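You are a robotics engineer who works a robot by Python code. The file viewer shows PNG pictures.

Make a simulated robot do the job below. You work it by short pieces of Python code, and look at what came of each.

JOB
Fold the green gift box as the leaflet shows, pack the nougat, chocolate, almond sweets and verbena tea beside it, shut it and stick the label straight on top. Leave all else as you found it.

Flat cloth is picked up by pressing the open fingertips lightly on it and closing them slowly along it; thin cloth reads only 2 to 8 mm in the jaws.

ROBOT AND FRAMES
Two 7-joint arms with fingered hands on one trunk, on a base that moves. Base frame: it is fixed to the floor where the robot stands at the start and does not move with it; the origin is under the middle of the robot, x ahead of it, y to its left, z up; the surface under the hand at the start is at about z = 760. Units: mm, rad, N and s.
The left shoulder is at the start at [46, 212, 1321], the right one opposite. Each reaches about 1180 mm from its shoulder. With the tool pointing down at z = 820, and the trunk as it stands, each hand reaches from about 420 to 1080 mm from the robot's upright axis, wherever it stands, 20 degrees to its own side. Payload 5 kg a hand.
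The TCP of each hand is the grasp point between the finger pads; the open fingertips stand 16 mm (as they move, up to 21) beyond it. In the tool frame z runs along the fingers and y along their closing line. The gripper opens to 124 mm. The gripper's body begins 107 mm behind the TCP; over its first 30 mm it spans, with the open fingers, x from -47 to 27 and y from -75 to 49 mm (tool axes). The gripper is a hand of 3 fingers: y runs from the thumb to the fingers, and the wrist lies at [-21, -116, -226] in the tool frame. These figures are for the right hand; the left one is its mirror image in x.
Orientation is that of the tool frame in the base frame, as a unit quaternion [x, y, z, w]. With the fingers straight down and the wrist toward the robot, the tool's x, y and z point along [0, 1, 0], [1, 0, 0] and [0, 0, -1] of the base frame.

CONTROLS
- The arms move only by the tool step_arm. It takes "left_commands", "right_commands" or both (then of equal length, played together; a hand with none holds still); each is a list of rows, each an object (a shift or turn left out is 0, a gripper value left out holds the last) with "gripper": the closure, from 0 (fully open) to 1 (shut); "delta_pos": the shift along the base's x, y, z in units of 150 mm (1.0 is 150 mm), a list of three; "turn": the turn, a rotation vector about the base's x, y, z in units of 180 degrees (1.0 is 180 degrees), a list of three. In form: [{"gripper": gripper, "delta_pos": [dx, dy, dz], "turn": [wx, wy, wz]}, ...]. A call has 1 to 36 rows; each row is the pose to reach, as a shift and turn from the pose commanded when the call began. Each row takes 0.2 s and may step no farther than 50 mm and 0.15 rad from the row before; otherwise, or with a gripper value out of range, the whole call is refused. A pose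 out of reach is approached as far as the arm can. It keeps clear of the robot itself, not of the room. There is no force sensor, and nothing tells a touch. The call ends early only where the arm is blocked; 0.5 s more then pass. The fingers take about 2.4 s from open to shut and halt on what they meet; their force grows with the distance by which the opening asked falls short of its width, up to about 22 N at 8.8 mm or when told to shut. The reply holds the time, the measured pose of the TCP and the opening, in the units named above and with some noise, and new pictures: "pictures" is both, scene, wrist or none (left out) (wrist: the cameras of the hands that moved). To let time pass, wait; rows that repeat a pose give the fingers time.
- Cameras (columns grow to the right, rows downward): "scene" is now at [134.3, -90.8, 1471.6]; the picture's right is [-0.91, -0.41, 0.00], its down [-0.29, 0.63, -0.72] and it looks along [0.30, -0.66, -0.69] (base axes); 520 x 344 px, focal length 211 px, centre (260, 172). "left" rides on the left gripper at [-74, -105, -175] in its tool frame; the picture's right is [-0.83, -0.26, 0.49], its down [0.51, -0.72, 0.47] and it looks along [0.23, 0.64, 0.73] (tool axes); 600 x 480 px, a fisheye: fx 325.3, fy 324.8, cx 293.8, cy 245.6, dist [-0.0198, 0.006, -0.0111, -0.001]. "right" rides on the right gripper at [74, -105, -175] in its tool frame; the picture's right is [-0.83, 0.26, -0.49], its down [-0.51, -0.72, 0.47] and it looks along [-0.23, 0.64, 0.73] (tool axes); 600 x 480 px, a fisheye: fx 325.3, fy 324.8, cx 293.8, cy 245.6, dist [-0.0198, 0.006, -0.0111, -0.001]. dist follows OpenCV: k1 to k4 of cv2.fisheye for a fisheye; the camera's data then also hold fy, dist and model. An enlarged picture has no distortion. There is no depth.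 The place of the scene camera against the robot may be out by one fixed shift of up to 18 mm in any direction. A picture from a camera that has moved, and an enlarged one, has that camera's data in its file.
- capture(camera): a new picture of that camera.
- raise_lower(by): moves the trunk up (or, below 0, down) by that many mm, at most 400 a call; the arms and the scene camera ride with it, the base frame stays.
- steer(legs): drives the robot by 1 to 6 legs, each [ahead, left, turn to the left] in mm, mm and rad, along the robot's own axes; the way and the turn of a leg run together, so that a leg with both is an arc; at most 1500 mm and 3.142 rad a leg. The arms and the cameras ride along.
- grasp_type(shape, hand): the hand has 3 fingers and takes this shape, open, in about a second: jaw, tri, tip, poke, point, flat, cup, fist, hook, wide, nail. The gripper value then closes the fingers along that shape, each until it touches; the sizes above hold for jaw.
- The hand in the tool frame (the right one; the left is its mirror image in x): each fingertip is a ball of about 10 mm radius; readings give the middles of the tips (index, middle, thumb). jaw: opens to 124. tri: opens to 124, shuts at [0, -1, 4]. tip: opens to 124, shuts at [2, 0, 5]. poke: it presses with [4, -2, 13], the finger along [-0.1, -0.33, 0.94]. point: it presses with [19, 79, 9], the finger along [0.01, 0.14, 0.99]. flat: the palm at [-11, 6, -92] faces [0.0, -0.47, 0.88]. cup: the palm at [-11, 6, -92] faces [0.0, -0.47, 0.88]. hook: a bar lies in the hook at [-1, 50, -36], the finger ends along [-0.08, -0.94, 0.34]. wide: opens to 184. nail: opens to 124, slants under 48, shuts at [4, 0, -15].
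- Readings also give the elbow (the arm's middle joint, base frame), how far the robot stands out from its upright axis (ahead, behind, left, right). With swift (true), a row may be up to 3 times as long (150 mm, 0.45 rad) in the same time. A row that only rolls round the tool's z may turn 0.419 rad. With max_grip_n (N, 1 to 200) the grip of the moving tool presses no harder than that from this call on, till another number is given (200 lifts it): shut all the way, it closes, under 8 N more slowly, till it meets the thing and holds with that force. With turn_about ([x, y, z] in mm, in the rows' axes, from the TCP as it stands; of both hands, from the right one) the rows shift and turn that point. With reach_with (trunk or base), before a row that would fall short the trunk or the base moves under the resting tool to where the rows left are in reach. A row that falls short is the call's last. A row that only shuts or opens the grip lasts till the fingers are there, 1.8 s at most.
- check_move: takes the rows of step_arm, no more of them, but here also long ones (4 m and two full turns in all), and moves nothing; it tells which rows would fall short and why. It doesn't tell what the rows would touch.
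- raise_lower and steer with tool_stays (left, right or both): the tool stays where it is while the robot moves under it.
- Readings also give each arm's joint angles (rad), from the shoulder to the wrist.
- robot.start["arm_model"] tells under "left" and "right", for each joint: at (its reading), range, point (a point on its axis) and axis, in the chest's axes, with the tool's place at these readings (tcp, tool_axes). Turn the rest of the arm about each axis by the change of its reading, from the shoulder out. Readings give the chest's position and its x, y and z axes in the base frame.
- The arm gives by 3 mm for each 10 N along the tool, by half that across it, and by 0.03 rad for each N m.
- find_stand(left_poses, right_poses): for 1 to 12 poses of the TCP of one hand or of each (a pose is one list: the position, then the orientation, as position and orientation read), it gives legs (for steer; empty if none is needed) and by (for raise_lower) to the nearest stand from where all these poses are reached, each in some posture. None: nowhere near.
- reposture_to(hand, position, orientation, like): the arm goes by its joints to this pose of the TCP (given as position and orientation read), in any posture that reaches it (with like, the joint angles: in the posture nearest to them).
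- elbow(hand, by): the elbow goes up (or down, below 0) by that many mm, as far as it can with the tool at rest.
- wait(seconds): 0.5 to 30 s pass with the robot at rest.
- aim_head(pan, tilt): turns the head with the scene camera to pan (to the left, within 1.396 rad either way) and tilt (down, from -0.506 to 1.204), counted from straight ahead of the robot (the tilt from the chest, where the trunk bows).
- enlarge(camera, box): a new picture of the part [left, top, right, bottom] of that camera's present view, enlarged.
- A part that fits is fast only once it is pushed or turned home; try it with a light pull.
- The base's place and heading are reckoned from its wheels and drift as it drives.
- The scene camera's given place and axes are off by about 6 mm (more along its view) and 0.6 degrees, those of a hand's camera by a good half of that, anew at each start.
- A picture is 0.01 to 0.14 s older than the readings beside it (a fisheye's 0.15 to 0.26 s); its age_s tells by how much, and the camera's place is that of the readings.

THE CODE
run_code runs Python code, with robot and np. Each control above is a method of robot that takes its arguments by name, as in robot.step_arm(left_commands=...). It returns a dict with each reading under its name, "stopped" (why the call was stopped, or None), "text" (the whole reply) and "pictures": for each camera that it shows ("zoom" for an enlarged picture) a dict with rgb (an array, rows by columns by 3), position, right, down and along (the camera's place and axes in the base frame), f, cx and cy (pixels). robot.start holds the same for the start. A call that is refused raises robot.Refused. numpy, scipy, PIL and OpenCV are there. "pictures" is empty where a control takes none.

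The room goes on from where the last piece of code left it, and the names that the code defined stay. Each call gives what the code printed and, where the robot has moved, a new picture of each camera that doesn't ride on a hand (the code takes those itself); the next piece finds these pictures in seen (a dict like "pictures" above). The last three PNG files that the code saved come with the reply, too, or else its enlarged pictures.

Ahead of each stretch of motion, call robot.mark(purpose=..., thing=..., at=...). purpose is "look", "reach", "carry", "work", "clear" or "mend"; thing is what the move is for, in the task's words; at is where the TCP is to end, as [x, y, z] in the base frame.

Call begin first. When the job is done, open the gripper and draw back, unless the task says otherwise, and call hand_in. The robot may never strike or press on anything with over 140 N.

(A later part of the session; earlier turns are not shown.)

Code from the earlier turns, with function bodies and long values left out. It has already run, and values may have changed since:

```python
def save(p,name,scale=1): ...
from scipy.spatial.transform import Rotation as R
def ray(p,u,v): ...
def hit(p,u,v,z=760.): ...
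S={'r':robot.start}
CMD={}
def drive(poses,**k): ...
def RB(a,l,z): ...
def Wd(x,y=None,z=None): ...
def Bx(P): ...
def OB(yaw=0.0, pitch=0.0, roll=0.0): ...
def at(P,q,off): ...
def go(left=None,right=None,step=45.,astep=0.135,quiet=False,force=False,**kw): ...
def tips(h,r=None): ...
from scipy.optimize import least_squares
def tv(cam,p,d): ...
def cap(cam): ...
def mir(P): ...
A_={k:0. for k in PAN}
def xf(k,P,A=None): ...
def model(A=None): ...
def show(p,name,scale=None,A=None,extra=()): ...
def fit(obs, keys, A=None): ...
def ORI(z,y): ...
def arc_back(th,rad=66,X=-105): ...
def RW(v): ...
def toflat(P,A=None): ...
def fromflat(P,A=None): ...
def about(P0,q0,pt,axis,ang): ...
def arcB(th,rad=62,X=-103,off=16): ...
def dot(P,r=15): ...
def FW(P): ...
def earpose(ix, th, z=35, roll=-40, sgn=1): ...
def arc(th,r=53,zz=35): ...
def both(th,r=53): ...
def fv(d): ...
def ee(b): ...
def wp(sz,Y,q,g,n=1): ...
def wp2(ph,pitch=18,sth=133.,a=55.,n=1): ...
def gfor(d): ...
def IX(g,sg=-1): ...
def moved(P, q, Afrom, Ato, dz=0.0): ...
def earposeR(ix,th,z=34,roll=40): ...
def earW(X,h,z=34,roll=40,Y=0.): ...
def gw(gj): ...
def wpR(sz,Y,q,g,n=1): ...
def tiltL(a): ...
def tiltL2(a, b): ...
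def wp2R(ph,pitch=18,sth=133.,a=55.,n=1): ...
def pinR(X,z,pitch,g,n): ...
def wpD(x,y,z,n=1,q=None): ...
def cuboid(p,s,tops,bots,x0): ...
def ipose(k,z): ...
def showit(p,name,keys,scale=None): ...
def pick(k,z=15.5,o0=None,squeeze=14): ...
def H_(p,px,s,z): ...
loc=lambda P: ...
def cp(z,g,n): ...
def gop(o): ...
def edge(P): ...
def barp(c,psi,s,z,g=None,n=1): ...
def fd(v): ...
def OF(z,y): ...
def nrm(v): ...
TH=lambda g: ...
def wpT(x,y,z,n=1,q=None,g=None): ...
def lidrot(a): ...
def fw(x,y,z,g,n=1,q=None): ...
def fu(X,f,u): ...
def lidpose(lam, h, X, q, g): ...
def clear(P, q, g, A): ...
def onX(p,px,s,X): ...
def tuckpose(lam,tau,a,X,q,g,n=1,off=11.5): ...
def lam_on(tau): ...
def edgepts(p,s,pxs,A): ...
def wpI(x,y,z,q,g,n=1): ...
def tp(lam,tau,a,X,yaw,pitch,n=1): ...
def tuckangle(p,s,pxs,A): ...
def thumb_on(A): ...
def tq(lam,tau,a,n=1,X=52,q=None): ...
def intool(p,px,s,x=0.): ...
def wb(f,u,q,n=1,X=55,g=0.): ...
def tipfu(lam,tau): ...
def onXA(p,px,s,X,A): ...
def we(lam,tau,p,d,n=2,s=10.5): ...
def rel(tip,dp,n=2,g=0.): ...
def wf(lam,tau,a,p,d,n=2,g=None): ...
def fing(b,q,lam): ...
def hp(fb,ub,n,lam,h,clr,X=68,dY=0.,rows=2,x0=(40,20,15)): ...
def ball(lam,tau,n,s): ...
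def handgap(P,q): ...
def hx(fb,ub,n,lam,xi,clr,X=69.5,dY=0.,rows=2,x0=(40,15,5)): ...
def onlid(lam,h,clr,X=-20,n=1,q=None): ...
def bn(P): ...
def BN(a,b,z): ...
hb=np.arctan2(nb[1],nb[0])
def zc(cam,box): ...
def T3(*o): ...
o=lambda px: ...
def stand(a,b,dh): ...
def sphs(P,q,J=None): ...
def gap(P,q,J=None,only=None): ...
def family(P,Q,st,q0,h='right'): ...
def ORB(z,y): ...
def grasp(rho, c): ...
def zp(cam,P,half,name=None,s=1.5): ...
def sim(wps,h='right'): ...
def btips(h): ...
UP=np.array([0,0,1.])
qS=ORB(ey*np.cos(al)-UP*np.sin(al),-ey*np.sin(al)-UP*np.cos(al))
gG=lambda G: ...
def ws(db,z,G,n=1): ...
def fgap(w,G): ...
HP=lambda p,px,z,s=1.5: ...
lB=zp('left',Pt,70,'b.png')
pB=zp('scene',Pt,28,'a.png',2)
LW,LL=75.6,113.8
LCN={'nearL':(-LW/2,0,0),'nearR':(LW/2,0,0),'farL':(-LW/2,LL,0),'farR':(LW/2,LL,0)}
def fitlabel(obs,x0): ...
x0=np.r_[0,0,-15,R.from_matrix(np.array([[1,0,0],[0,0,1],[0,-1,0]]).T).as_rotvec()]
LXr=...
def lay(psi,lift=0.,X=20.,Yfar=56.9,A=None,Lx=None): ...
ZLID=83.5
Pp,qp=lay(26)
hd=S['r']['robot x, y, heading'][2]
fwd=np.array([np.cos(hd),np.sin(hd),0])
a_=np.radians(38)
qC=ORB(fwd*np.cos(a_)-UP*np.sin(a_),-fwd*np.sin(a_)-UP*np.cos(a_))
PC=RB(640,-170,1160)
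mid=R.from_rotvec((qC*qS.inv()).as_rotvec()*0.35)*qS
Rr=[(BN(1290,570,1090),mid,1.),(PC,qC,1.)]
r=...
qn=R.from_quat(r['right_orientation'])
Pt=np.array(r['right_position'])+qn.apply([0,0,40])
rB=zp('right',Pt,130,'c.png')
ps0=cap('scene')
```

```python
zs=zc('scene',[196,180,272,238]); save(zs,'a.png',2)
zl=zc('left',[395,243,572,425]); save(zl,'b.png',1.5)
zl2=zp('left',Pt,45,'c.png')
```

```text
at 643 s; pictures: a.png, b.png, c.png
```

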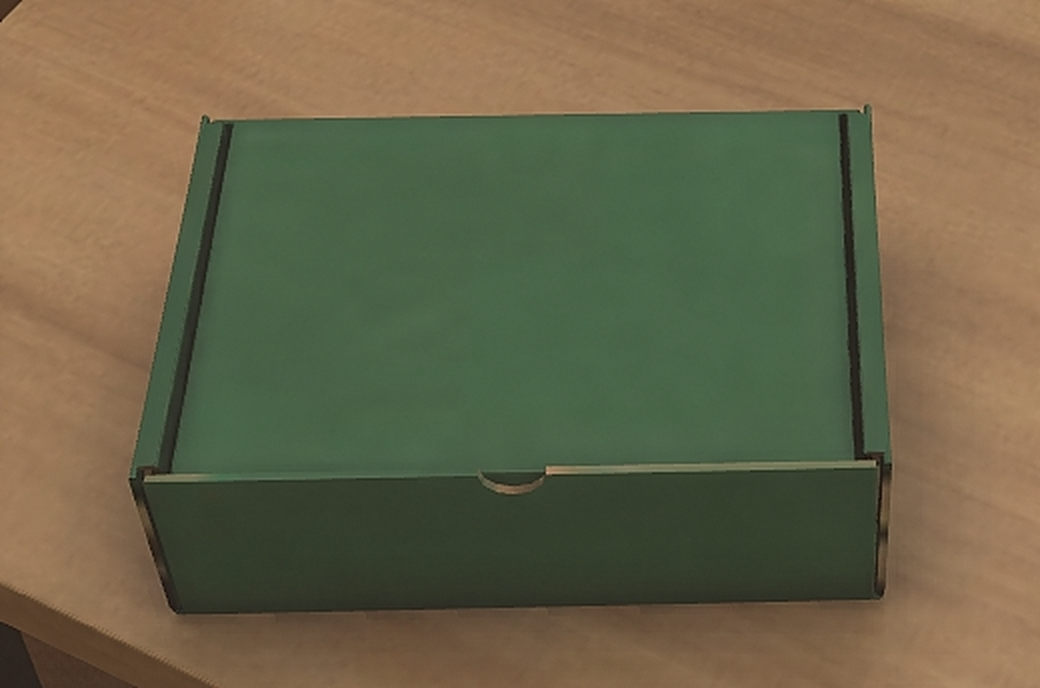

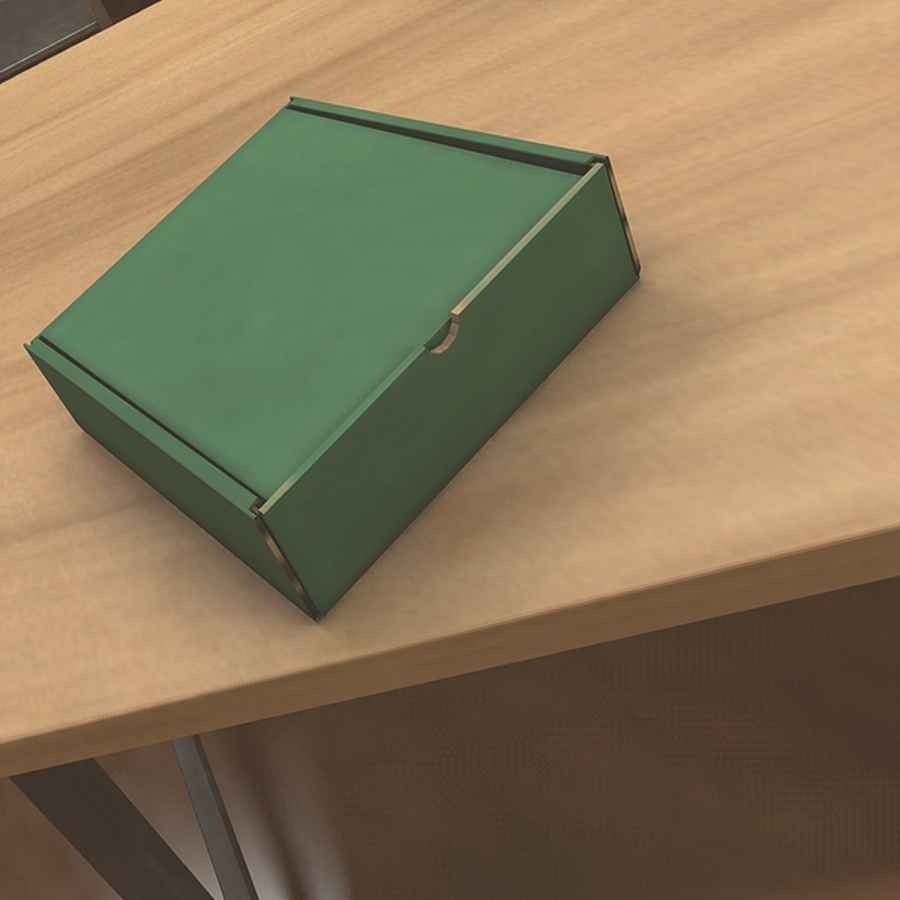

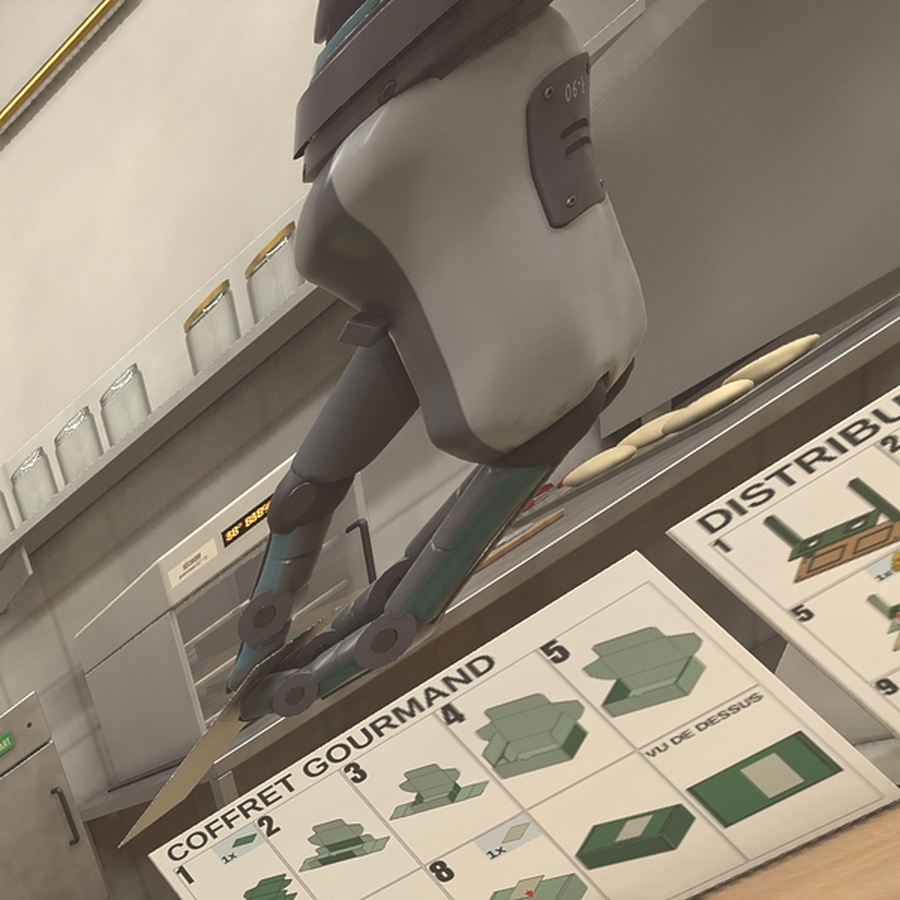

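```python
obs=[(zs,2,(204,116),'SL',(-201,77,-1)),(zs,2,(130,481),'SL',(-201,-77,-1)),(zs,2,(870,105),'SR',(201,77,-1)),(zs,2,(892,464),'SR',(201,-77,-1)),(zs,2,(174,613),'base',(-119,-77,-1)),(zs,2,(882,598),'base',(119,-77,-1)),
(zl,1.5,(24,345),'SL',(-201,77,-1)),(zl,1.5,(254,518),'SL',(-201,-77,-1)),(zl,1.5,(292,97),'SR',(201,77,-1)),(zl,1.5,(609,157),'SR',(201,-77,-1)),(zl,1.5,(319,621),'base',(-119,-77,-1)),(zl,1.5,(640,277),'base',(119,-77,-1))]
for sub in (obs[:6],obs[6:],obs):
    A2=dict(A_); fit(sub,['x','y','rz'],A2)
A3=dict(A2); fit(obs+[(zl,1.5,(289,108),'lid',(110,156,-1)),(zl,1.5,(580,175),'lid',(110,300,-1))],['x','y','rz','z','lid'],A3)
A_.update(x=A2['x'],y=A2['y'],rz=A2['rz']); rz=A_['rz']
LXr=fitlabel([(rB,1.5,(421,215),'nearR'),(rB,1.5,(275,399),'farR'),(rB,1.5,(484,499),'farL'),(zl2,1.5,(118,848),'farL'),(zl2,1.5,(335,612),'nearR')],LXr)
print(bn(FW([0,0,0])),'edge',[bn(hit(ps0,u/2,v/2,761)) for u,v in ((318,429),(780,650))])
print(toflat(Bx([*S['r']['robot x, y, heading'][:2],0])).round(), S['r']['left_fingertips'])
```

```text
{'x': -41.0, 'y': 100.5, 'rz': -9.5} res [2.2 1.8 1.7 3.2 3.5 2. ]
{'x': -43.5, 'y': 96.2, 'rz': -9.4} res [1.4 0.9 0.4 1.3 0.8 2.1]
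{'x': -41.8, 'y': 98.4, 'rz': -9.5} res [3.1 1.2 3.  3.4 4.1 3.3 3.2 3.  1.5 2.7 2.2 1.7]
{'x': -42.1, 'y': 97.0, 'rz': -9.6, 'z': 1.4, 'lid': 93.1} res [3.  1.1 3.1 3.8 3.9 4.  3.7 2.9 1.9 1.9 2.  0.4 3.4 2.9]
near mid [  2.5   1.6 -12.1] width axis [0.999 0.036 0.038] length axis [-0.036 -0.075  0.997] res [2.9 0.8 2.3 2.1 3.8]
[-197.2  207.8  760. ] edge [array([-507.8,   77.6,  761. ]), array([413.1,  53.2, 761. ])]
[  96. -681. -760.] [[-8.5, 55.6, 4.8], [15.9, 56.4, 4.9], [0.1, -57.5, 3.1]]
at 643 s; pictures: none, as the robot has not moved
```

```python
A_.update(x=-42.3,y=97.5,rz=-9.5,lid=92.6); rz=A_['rz']; ZLID=83.8
Rf=np.array([fv([1,0,0]),fv([0,1,0]),fv([0,0,1])])
LXu=np.r_[3.0,2.5,-15.5,R.from_matrix(np.array([[0.999,0.01,0.043],[-0.042,-0.08,0.996],[0.013,-0.997,-0.079]]).T).as_rotvec()]
def under(P,q,G=18):
    h=G/2; pts_=[(h,4.5),(h+13,-11),(h*0.55+34,-42),(41,-98)]; best=[]
    for a_,b_ in zip(pts_[:-1],pts_[1:]):
        for t in np.linspace(0,1,9):
            for x in (8.5,-15):
                c_=toflat(Bx(P+q.apply([x,a_[0]+(b_[0]-a_[0])*t,a_[1]+(b_[1]-a_[1])*t])))
                dw=np.hypot(max(0,-77-c_[1],c_[1]+74),max(0,c_[2]-85.5)); dl=c_[2]-(84.5-(75.5-c_[1])*0.045) if c_[1]>-76 else 99
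                best.append(min(dw,dl)-12)
    return round(min(best),1)
for psi in (17,19,21,23): print(psi,under(*lay(psi,Lx=LXu)))
r=robot.grasp_type(shape='poke',hand='left'); S['r']=r; print(r['left_fingertips'])
qPk=OB(rz-72,22,0); PK=np.array(r['left_fingertips'][0])
def pk(x,y,z,n=1,q=None): q=q or qPk; return (at(fromflat([x,y,z]),q,PK),q,0.,n)
Ph,qh=lay(20.5,14,Lx=LXu)
Rr=[(Ph+[0,0,110]+fv([20,-20,0]),qh,1.),(Ph+[0,0,30],qh,1.),(Ph,qh,1.,2)]
Ll=[pk(-130,30,235,1,OB(rz-50,22,0)),pk(-25,50,165),pk(10,50,150,2)]
print([toflat(Bx(Ll[-1][0]+qPk.apply(o))).round() for o in ([21,-116,-226],[-74,-105,-175],*r['left_fingertips'])],[toflat(Bx(Ph+qh.apply(o))).round() for o in ([-21,-116,-226],[74,-105,-175],[0,-45,-95],[0,-10,4])])
robot.mark(purpose='carry',thing='label',at=lay(20.5,0,Lx=LXu)[0].tolist())
r=go(left=Ll,right=Rr)
Pt=FW([20,0,100]); rB=zp('right',Pt,190,'c.png'); lB=zp('left',Pt,150,'b.png'); pB=zp('scene',Pt,42,'a.png',2)
```

```text
17 -3.4
19 1.2
21 5.8
23 10.4
[[-2.9, 11.8, 6.8], [13.6, -4.5, -55.5], [-51.8, 44.9, -37.3]]
[array([-193.,    9.,  318.]), array([-136.,  -72.,  275.]), array([ 10.,  50., 150.]), array([-32.,  54., 202.]), array([ 39.,   8., 203.])] [array([ -14., -189.,  333.]), array([  83., -151.,  304.]), array([  13., -101.,  214.]), array([ 18., -27., 141.])]
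t 647.4
 left: tcp [-38.0, 147.7, 152.0] err [-0.0, 1.7, 0.1] aerr 0.1 open 0.0 tips [[-23.4, 146.5, 151.0], [-64.7, 157.8, 203.6], [-3.5, 101.5, 201.6]] elb [-513.0, -188.0, 403.0] j [1.04, 0.76, -1.18, 1.41, 2.04, -0.71, -1.14]
 right: tcp [-30.3, 60.3, 133.4] err [0.3, -0.2, 0.1] aerr 0.2 open 0.1 tips [[-21.6, 59.8, 125.1], [-44.5, 64.3, 123.1], [-27.8, 66.7, 140.1]] elb [319.0, -207.0, 447.0] j [1.35, 0.26, -1.78, 1.73, 0.68, -1.38, -1.49]
at 647 s; pictures: scene, c.png, b.png, a.png
```

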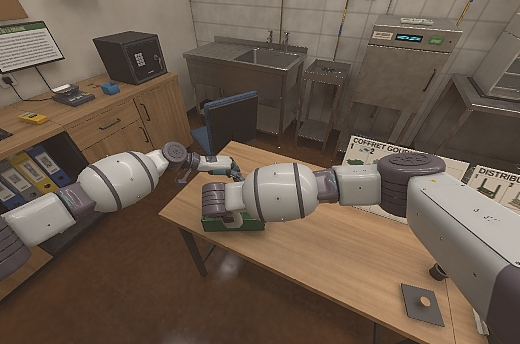

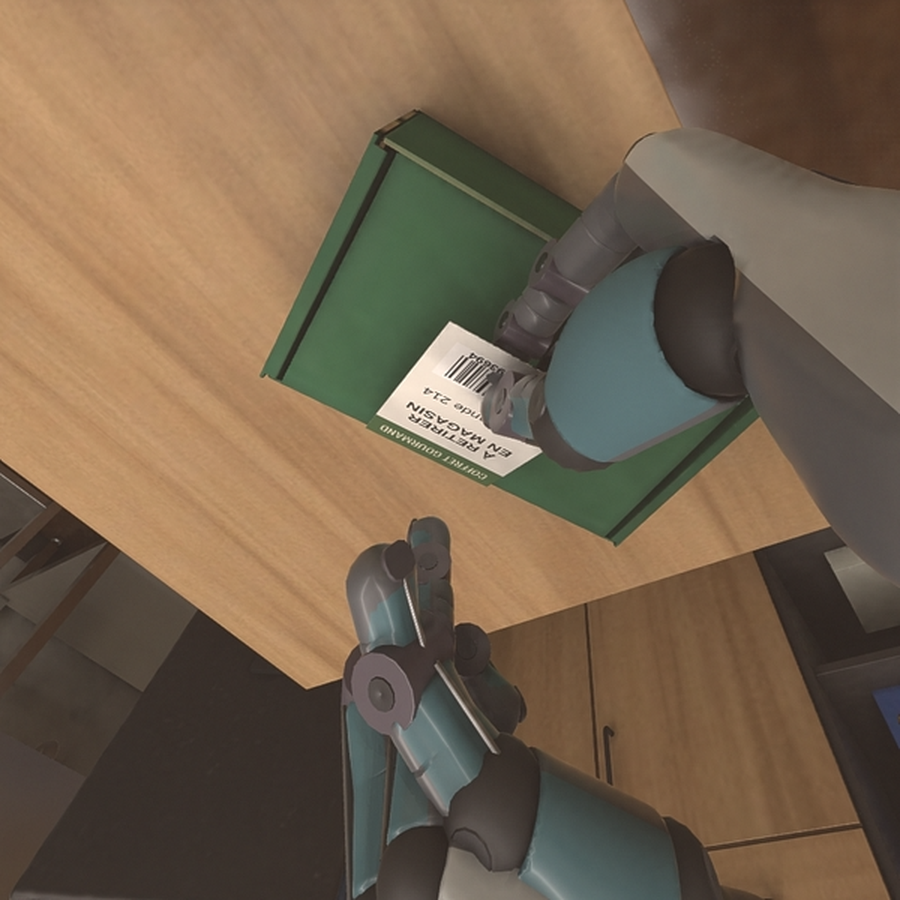

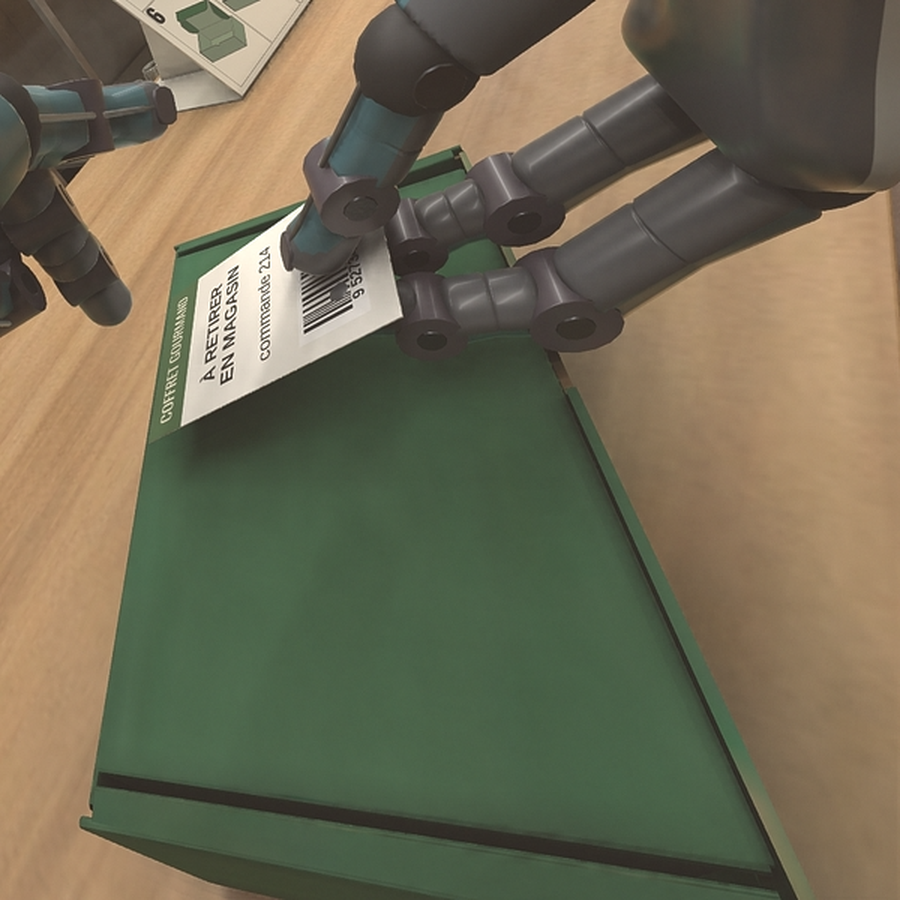

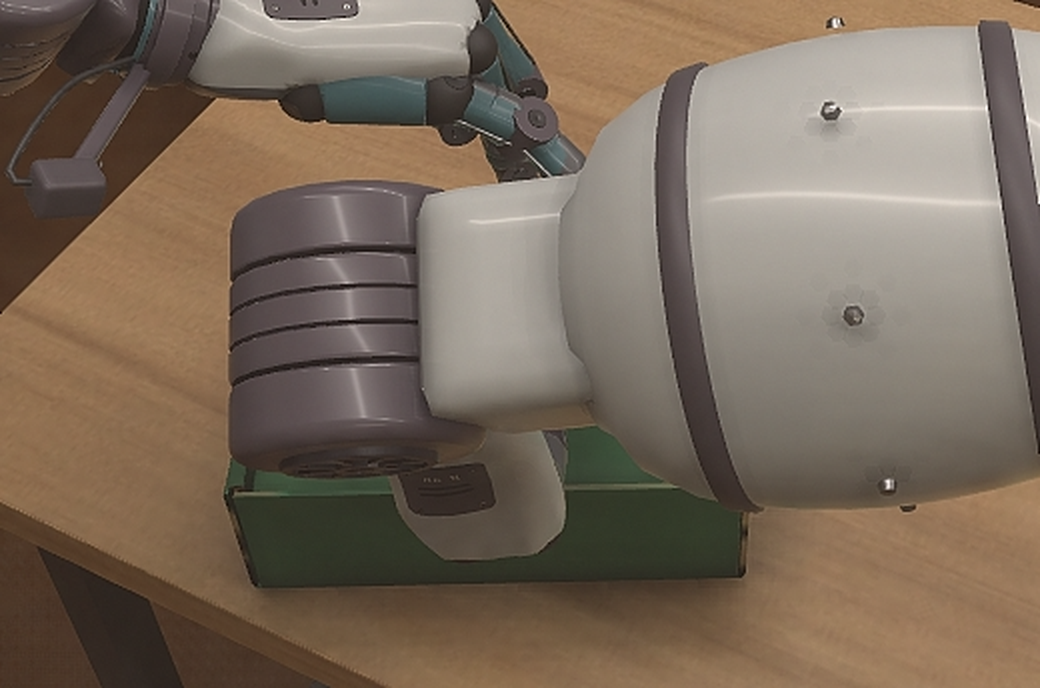

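```python
r1=zp('right',FW([20,5,115]),80,'a.png'); l1=zp('left',FW([20,5,115]),85,'b.png'); l2=zp('left',FW([-30,0,90]),190,'c.png')
```

```text
at 647 s; pictures: a.png, b.png, c.png
```

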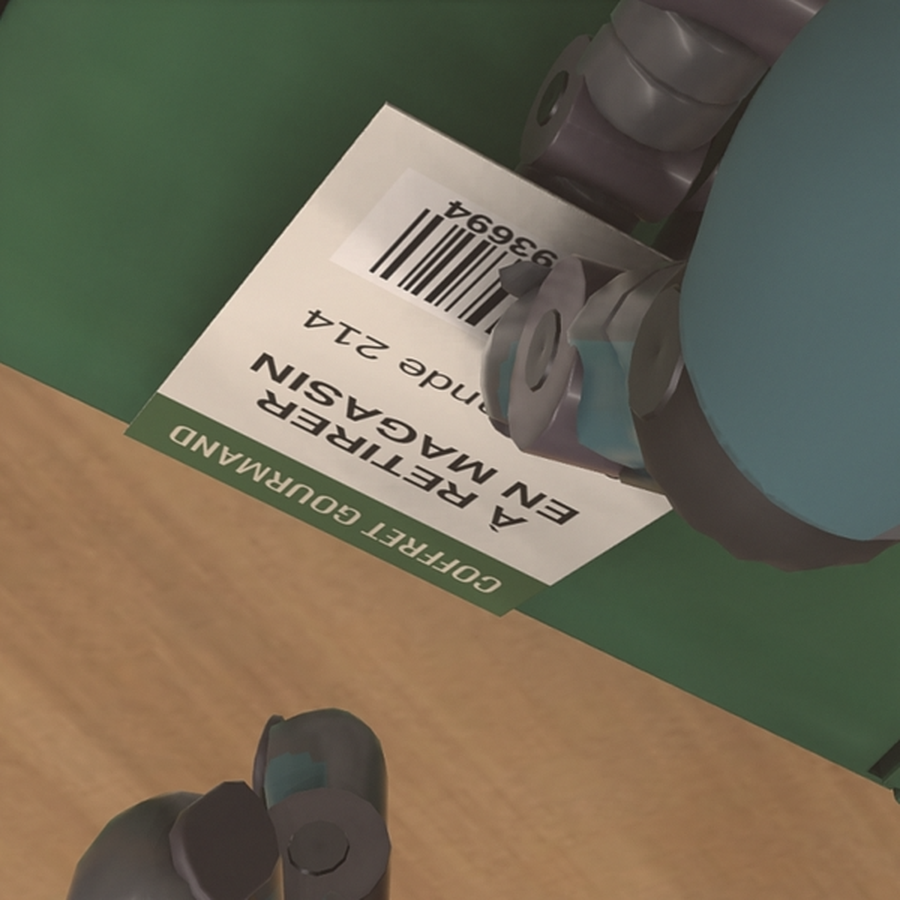

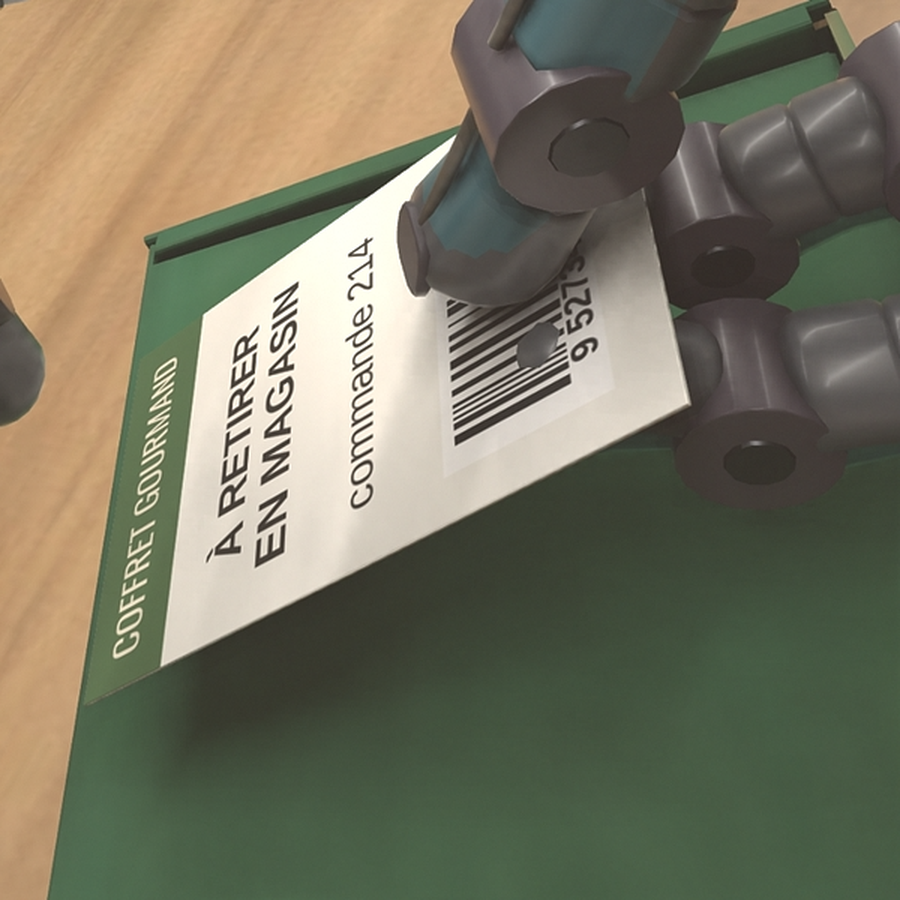

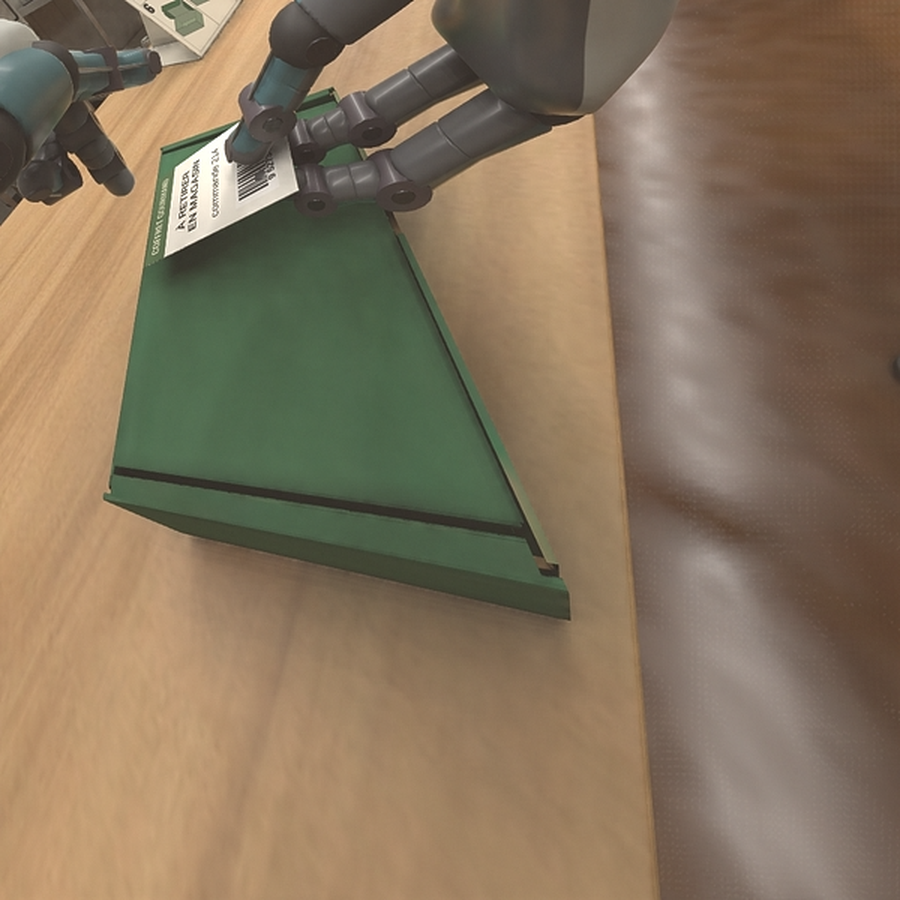

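```python
obs=[(rB,1.5,(260,377),'SR',(201,77,-1)),(rB,1.5,(374,135),'SR',(201,-77,-1)),(rB,1.5,(616,546),'SL',(-201,77,-1)),(rB,1.5,(417,110),'base',(119,-77,-1)),
(l2,1.5,(104,497),'SL',(-201,77,-1)),(l2,1.5,(567,587),'SL',(-201,-77,-1)),(l1,1.5,(144,238),'SR',(201,77,-1)),(l2,1.5,(333,88),'SR',(201,-77,-1)),(l2,1.5,(570,618),'base',(-119,-77,-1))]
for sub in (obs[:4],obs[4:],obs):
    A2=dict(A_); fit(sub,['x','y','rz','z'],A2)
tf=lambda X,A=A2: toflat(Bx(X),A).round(1)
for nm,a,b in [('hdrL',(551,586),(161,666)),('hdrR',(158,392),(203,313)),('farL',(500,616),(84,706)),('farR',(123,433),(144,353))]:
    X,d=T3((r1,1.5,a),(l1,1.5,b)); print(nm,tf(X),d)
X,d=T3((rB,1.5,(260,377)),(l1,1.5,(144,238))); print('box BR',tf(X),d); X,d=T3((rB,1.5,(616,546)),(l2,1.5,(104,497))); print('box BL',tf(X),d)
LCN.update(hdrL=(-LW/2,LL-19,0),hdrR=(LW/2,LL-19,0))
ob=[(r1,1.5,(386,103),'nearR'),(r1,1.5,(123,433),'farR'),(r1,1.5,(500,616),'farL'),(r1,1.5,(551,586),'hdrL'),(r1,1.5,(158,392),'hdrR'),(l1,1.5,(690,405),'nearL'),(l1,1.5,(84,706),'farL'),(l1,1.5,(161,666),'hdrL'),(l1,1.5,(203,313),'hdrR')]
LXn=fitlabel(ob,LXu)
Pr=np.array(S['r']['right_position']); qr=R.from_quat(S['r']['right_orientation'])
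for k in ('nearL','nearR','farL','farR'): print(k,tf(Pr+qr.apply(LXn[:3]+R.from_rotvec(LXn[3:]).apply(LCN[k]))))
X,d=T3((r1,1.5,(330,765)),(lB,1.5,(104,300))); print('left tip',tf(X),d,toflat(tips('left')[0],A2).round(1))
```

```text
{'x': -40.5, 'y': 92.0, 'rz': -8.8, 'z': -4.5} res [0.4 0.5 0.3 0.7]
{'x': -40.4, 'y': 98.5, 'rz': -8.9, 'z': -1.2} res [0.3 0.2 0.5 0.6 0.5]
{'x': -40.1, 'y': 96.2, 'rz': -9.3, 'z': -4.0} res [3.  3.6 4.4 3.1 3.1 1.5 4.3 3.6 1.4]
hdrL [-18.1  42.4 104.6] [3.6, 3.6]
hdrR [ 57.5  41.9 104.7] [3.8, 3.8]
farL [-17.9  61.   97.6] [3.6, 3.6]
farR [58.1 59.  99. ] [3.6, 3.6]
box BR [121.   79.   79.3] [3.5, 3.5]
box BL [-121.5   76.5   80.4] [3.5, 3.5]
near mid [  3.4   2.6 -12.8] width axis [0.998 0.044 0.035] length axis [-0.031 -0.084  0.996] res [2.7 1.6 4.  4.3 1.9 2.7 3.3 3.  5.7]
nearL [-19.6 -45.6 137.5]
nearR [ 56.  -47.7 135.6]
farL [-17.7  61.1  98. ]
farR [57.9 59.  96.1]
left tip [ 10.5  53.3 147.3] [5.1, 5.1] [  8.4  52.4 151. ]
at 647 s; pictures: none, as the robot has not moved
```

```python
def pnp(items,x0):
    def f(x):
        o=[]
        for p,s,px,X in items:
            d=ray(p,(px[0]+.5)/s-.5,(px[1]+.5)/s-.5); w=x[:3]+R.from_rotvec(x[3:]).apply(X)-p['position']; o+=list((w/np.linalg.norm(w)-d)*250)
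        return np.array(o)
    s=least_squares(f,x0); return s.x,np.linalg.norm(s.fun.reshape(-1,3),axis=1).round(1)
Aflat=dict(A_,x=0,y=0,rz=0)
xb0=np.r_[FW([0,0,0]),R.from_matrix(Rf.T).as_rotvec()]
xl0=np.r_[Pr+qr.apply(LXn[:3]),(qr*R.from_rotvec(LXn[3:])).as_rotvec()]
# header depth from the flat label seen earlier
for hd_ in (17.5,18.5,19.5):
    LCN.update(hdrL=(-LW/2,LL-hd_,0),hdrR=(LW/2,LL-hd_,0))
    for nm,ob_b,ob_l in (('right',obs[:4],ob[:5]),('left',obs[4:],ob[5:])):
        xb,eb=pnp([(p,s,px,xf(k,xy,Aflat)) for p,s,px,k,xy in ob_b],xb0); xl,el_=pnp([(p,s,px,LCN[k]) for p,s,px,k in ob_l],xl0)
        Rb=R.from_rotvec(xb[3:]); C={k:Rb.inv().apply(xl[:3]+R.from_rotvec(xl[3:]).apply(LCN[k])-xb[:3]).round(1) for k in ('nearL','nearR','farL','farR')}
        w=C['farR']-C['farL']; l=C['farR']-C['nearR']
        print(hd_,nm,'far mid',(C['farL']+C['farR'])/2,'yaw',np.degrees(np.arctan2(w[1],w[0])).round(1),np.degrees(np.arctan2(-l[0],l[1])).round(1),'roll dz',round(w[2],1),'tilt',np.degrees(np.arctan2(-l[2],l[1])).round(1),eb,el_)
```

```text
17.5 right far mid [ 19.7   60.35 101.15] yaw -1.0 -1.1 roll dz 0.3 tilt 20.6 [0.3 0.3 0.2 0.4] [0.1 0.4 0.5 0.5 0.5]
17.5 left far mid [ 22.45  60.15 101.  ] yaw -1.7 -2.0 roll dz 1.4 tilt 20.5 [0.3 0.1 0.4 0.3 0.5] [0.1 0.9 0.9 0.1]
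18.5 right far mid [ 19.7   60.8  101.05] yaw -1.1 -1.1 roll dz 0.3 tilt 20.4 [0.3 0.3 0.2 0.4] [0.1 0.2 0.3 0.3 0.2]
18.5 left far mid [ 22.3  60.8 100.9] yaw -1.4 -1.7 roll dz 1.2 tilt 20.2 [0.3 0.1 0.4 0.3 0.5] [0.1 0.5 0.5 0.1]
19.5 right far mid [ 19.7   61.2  100.95] yaw -1.1 -1.1 roll dz 0.3 tilt 20.3 [0.3 0.3 0.2 0.4] [0.  0.1 0.1 0.1 0.2]
19.5 left far mid [ 22.15  61.45 100.85] yaw -1.0 -1.3 roll dz 1.1 tilt 19.8 [0.3 0.1 0.4 0.3 0.5] [0.  0.1 0.2 0. ]
at 647 s; pictures: none, as the robot has not moved
```

```python
P0,q0=CMD['right']; far=Pr+qr.apply(LXn[:3]+R.from_rotvec(LXn[3:]).apply([0,LL,0])); far=far+(P0-Pr)
Rc=R.from_rotvec(UP*np.radians(1.1))*R.from_rotvec(-fv([1,0,0])*np.radians(1.5))*R.from_rotvec(fv([0,1,0])*np.radians(0.5))
qd=Rc*q0; Pd=far+Rc.apply(P0-far)+fv([-1,-3.8,-18.2])
print(toflat(Bx(P0)).round(1),toflat(Bx(Pd)).round(1),under(Pd,qd))
Rr=[(Pd+[0,0,7],qd,1.,2),(Pd,qd,1.,2),(Pd,qd,1.,3)]
Ll=[pk(18,44,125,2),pk(20,41.5,110,2),pk(20,41,99.5,3)]
robot.mark(purpose='carry',thing='label',at=Pd.tolist())
r=go(left=Ll,right=Rr); print(toflat(tips('left')).round(1),toflat(tips('right')).round(1))
Pt=FW([20,0,95]); rB=zp('right',Pt,190,'c.png'); lB=zp('left',Pt,110,'b.png')
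```

```text
[ 17.6 -34.5 133.3] [ 18.7 -37.4 117.6] 4.3
t 650.0
 left: tcp [-29.9, 136.8, 100.7] err [-0.3, 1.3, -0.7] aerr 0.1 open 0.0 tips [[-16.2, 137.0, 99.0], [-56.7, 146.8, 152.2], [4.8, 90.2, 152.0]] elb [-497.0, -195.0, 378.0] j [0.99, 0.73, -1.18, 1.36, 2.06, -0.68, -1.22]
 right: tcp [-29.1, 56.4, 116.9] err [0.9, -1.2, -0.7] aerr 0.2 open 0.1 tips [[-19.0, 56.5, 109.2], [-43.5, 59.8, 106.7], [-28.2, 63.0, 125.1]] elb [325.0, -214.0, 442.0] j [1.34, 0.27, -1.78, 1.72, 0.69, -1.35, -1.51]
[[ 19.2  43.3  99. ]
 [-22.3  46.2 152.2]
 [ 47.7   0.5 152. ]] [[ 29.7 -36.6 109.2]
 [  5.  -37.4 106.7]
 [ 19.6 -31.7 125.1]]
at 650 s; pictures: scene, c.png, b.png
```

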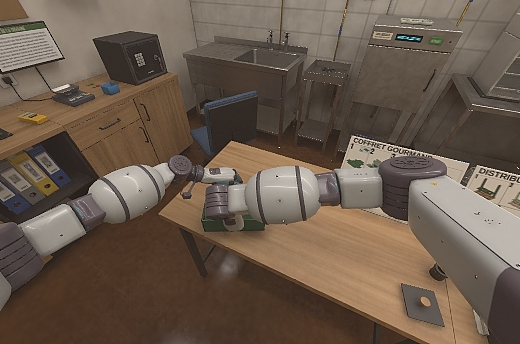

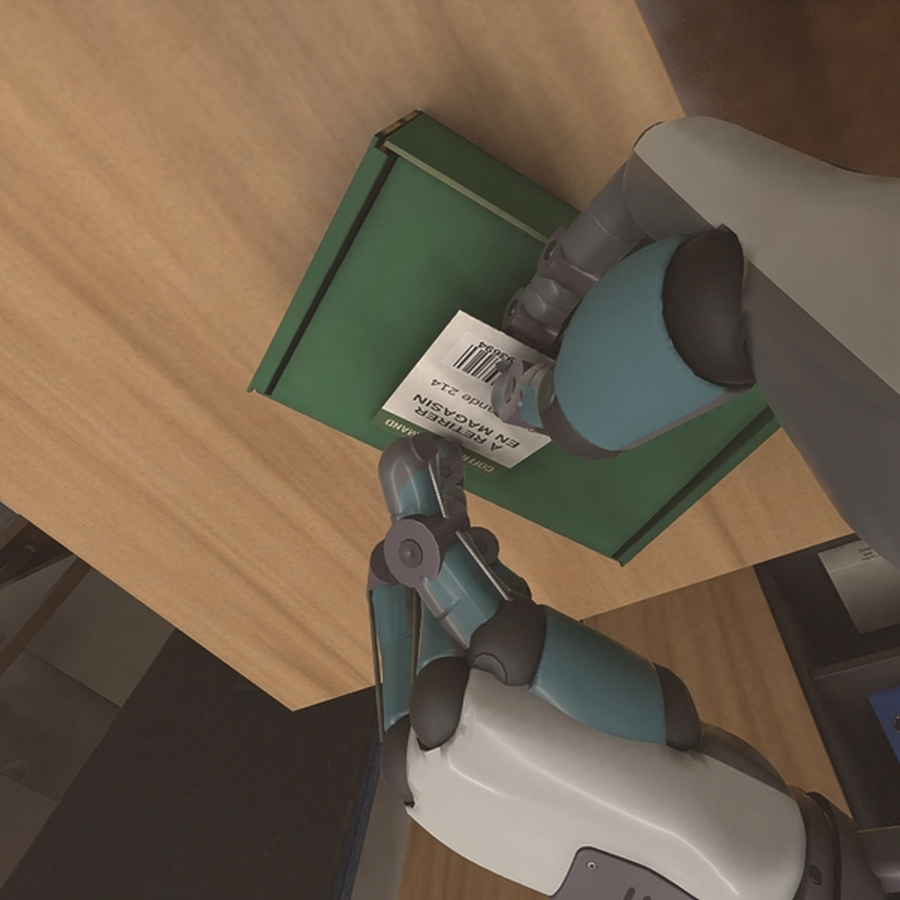

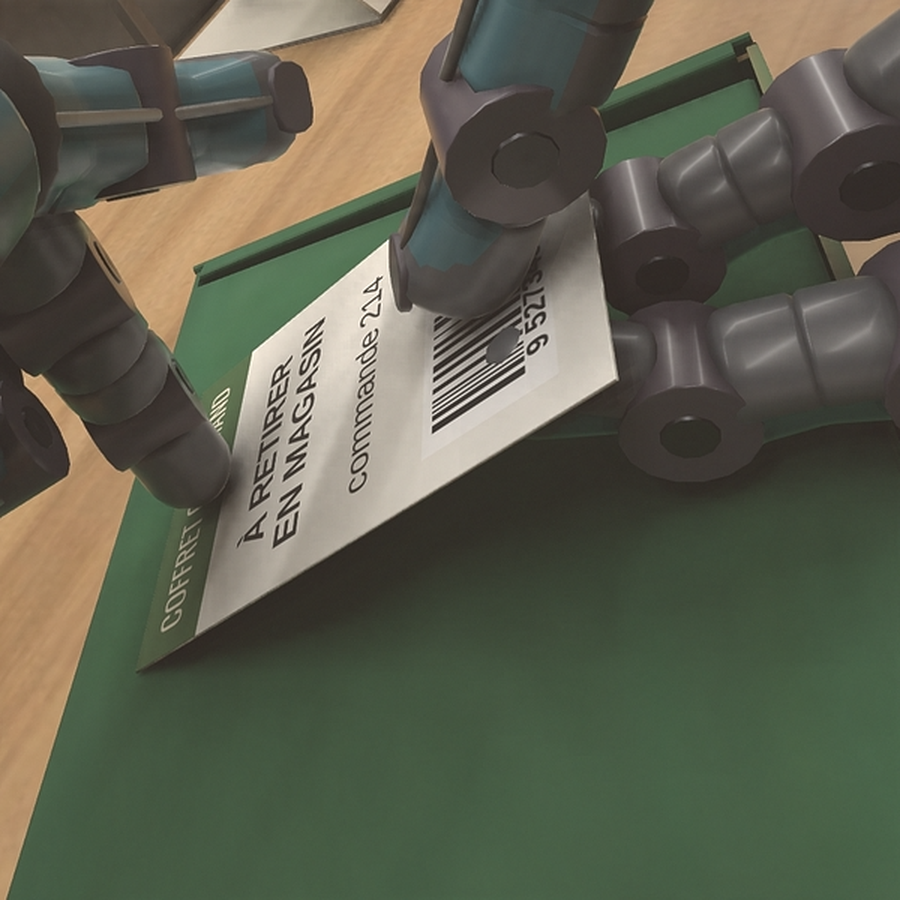

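```python
import inspect
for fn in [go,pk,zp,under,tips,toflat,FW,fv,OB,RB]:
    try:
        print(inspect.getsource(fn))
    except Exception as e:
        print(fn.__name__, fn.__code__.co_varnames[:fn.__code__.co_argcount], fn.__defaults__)
print(CMD)
print(Pd,qd)
print([toflat(t) for t in tips('right')])
print([toflat(t) for t in tips('left')])
zp('right',FW([20,0,90]),130,'r1',1.5)
zp('left',FW([20,0,90]),130,'l1',1.5)
zp('scene',FW([20,0,90]),45,'s1',2)
```

```text
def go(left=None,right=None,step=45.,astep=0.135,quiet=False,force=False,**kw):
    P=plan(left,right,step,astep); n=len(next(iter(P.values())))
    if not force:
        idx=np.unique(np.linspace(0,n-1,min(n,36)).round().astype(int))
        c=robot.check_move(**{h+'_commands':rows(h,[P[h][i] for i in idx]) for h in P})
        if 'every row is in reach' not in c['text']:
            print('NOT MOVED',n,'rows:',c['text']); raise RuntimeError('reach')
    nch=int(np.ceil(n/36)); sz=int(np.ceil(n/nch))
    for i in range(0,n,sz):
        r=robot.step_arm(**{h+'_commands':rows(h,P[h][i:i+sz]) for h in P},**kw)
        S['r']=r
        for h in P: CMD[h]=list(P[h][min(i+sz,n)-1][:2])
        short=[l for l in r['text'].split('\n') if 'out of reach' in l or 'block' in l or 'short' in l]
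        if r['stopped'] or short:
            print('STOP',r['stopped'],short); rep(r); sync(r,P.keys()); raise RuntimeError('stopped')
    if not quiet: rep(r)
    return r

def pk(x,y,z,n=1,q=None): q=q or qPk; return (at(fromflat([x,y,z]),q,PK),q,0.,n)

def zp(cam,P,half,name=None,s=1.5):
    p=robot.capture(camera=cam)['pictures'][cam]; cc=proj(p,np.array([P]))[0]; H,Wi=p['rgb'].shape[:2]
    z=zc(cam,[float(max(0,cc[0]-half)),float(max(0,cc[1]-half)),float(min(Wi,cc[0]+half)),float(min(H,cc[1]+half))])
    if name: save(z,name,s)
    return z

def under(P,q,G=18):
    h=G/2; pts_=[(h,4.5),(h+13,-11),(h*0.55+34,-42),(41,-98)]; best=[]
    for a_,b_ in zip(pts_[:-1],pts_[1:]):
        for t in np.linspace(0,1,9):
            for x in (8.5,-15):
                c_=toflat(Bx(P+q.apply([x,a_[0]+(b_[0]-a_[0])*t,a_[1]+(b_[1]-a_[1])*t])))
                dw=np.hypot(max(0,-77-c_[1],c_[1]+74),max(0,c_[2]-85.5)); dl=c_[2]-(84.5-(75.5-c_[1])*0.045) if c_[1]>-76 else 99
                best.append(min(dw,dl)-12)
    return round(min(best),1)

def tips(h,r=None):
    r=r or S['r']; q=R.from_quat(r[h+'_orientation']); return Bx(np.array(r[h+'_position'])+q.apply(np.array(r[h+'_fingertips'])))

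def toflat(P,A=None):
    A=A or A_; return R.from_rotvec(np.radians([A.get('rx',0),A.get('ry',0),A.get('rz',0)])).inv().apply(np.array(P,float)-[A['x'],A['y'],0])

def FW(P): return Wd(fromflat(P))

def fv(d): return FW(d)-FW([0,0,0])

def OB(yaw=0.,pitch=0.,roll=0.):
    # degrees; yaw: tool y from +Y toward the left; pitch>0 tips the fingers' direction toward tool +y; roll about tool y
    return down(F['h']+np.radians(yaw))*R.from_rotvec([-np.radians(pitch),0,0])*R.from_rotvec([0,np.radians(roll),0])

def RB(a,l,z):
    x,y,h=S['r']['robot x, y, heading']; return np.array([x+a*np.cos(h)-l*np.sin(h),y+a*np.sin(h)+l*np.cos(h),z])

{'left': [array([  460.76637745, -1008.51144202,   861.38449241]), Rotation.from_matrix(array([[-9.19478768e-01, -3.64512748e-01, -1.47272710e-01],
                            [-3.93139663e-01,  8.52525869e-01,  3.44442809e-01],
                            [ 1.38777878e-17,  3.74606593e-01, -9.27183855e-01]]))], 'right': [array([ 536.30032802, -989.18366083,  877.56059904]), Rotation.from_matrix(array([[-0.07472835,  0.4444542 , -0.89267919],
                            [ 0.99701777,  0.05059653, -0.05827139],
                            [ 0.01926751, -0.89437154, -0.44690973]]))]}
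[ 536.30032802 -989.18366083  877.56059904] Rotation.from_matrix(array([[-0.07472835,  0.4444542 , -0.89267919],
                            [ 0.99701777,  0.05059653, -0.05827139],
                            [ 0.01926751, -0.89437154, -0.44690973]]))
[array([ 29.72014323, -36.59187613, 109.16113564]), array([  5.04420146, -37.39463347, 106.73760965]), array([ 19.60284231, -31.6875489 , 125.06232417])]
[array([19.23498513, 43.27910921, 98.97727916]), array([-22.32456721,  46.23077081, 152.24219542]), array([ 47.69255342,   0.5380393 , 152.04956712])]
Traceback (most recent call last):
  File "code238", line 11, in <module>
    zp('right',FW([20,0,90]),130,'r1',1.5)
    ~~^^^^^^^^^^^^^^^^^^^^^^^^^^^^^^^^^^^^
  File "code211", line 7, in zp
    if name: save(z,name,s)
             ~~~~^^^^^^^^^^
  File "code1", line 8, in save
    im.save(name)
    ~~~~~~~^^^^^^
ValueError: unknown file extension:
at 650 s; pictures: 1172_zoom.png
```

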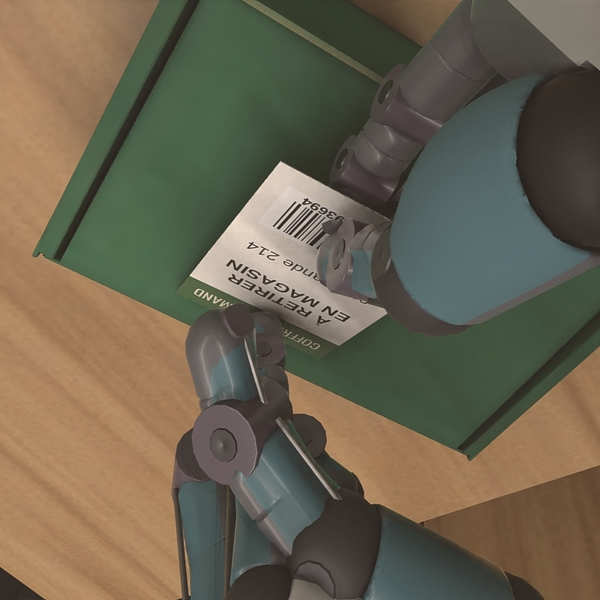

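```python
zp('left',FW([20,0,90]),130,'l1.png',1.5)
zp('scene',FW([20,0,90]),45,'s1.png',2)
```

```text
at 650 s; pictures: l1.png, s1.png
```

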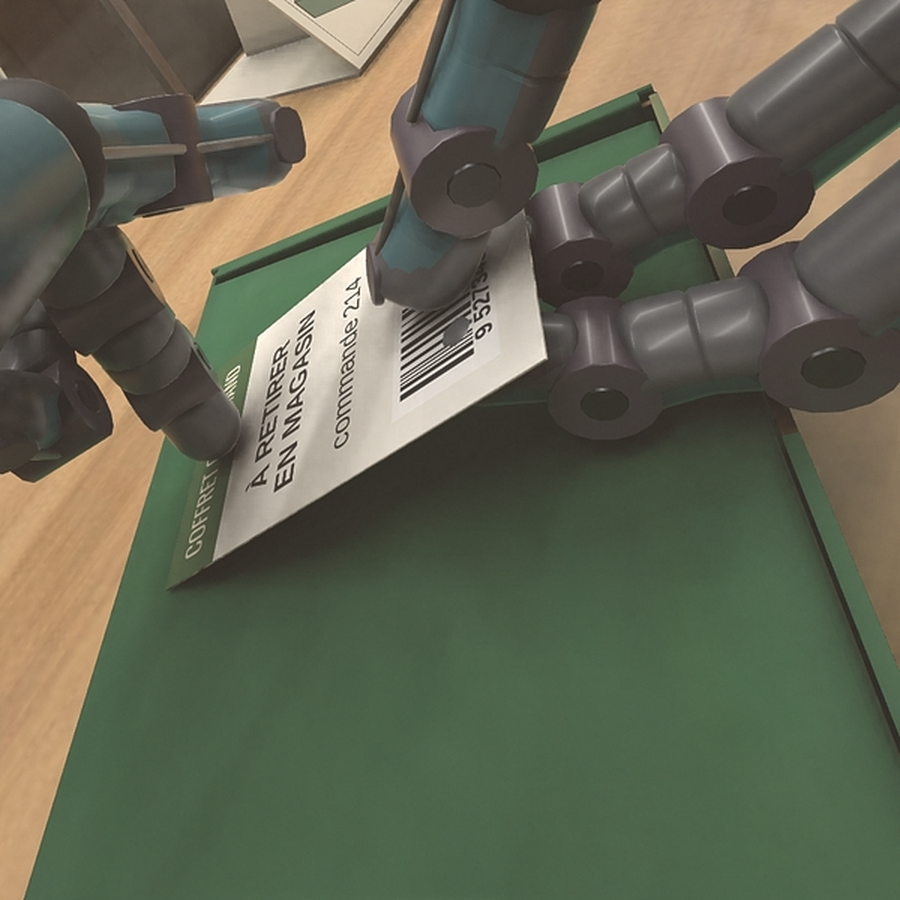

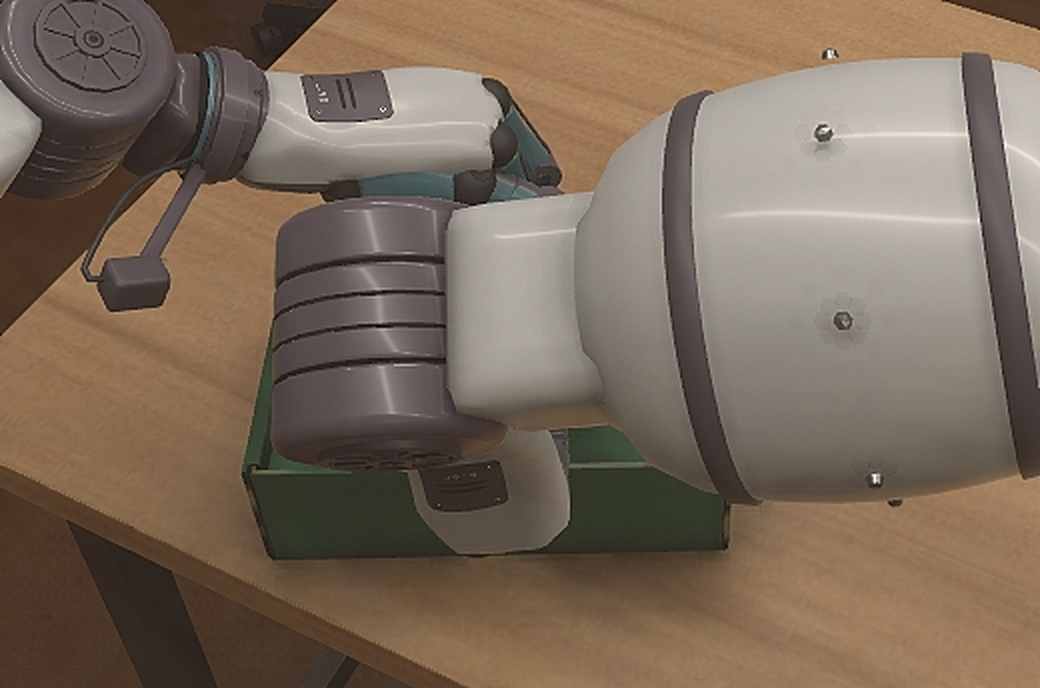

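```python
P1=Pd+qd.apply([0,-8,0])
robot.mark(purpose='carry',thing='label',at=list(map(float,P1+fv([0,-55,0]))))
r=go(right=[(P1,qd,0.88,3)],left=[pk(20,41,99.3,3)])
print([toflat(t).round(1) for t in tips('right')])
print([toflat(t).round(1) for t in tips('left')])
zp('left',FW([20,0,90]),130,'l1.png',1.5)
zp('right',FW([20,0,90]),130,'r1.png',1.5)
```

```text
t 651.1
 left: tcp [-29.7, 136.7, 100.6] err [-0.1, 1.2, -0.6] aerr 0.1 open 0.0 tips [[-17.8, 135.3, 97.3], [-56.5, 146.7, 152.1], [4.6, 89.7, 151.8]] elb [-500.0, -196.0, 375.0] j [0.99, 0.73, -1.18, 1.36, 2.06, -0.68, -1.22]
 right: tcp [-28.2, 60.3, 124.2] err [1.2, -0.8, -0.5] aerr 0.2 open 11.6 tips [[-19.3, 55.9, 108.1], [-42.7, 60.2, 107.3], [-25.7, 71.0, 137.9]] elb [327.0, -211.0, 445.0] j [1.35, 0.28, -1.78, 1.72, 0.7, -1.36, -1.52]
[array([ 29.6, -37.3, 108.1]), array([  5.8, -36.8, 107.3]), array([ 20.7, -23.3, 137.9])]
[array([17.9, 41.3, 97.3]), array([-22.1,  46.2, 152.1]), array([4.750e+01, 1.000e-01, 1.518e+02])]
at 651 s; pictures: scene, l1.png, r1.png
```

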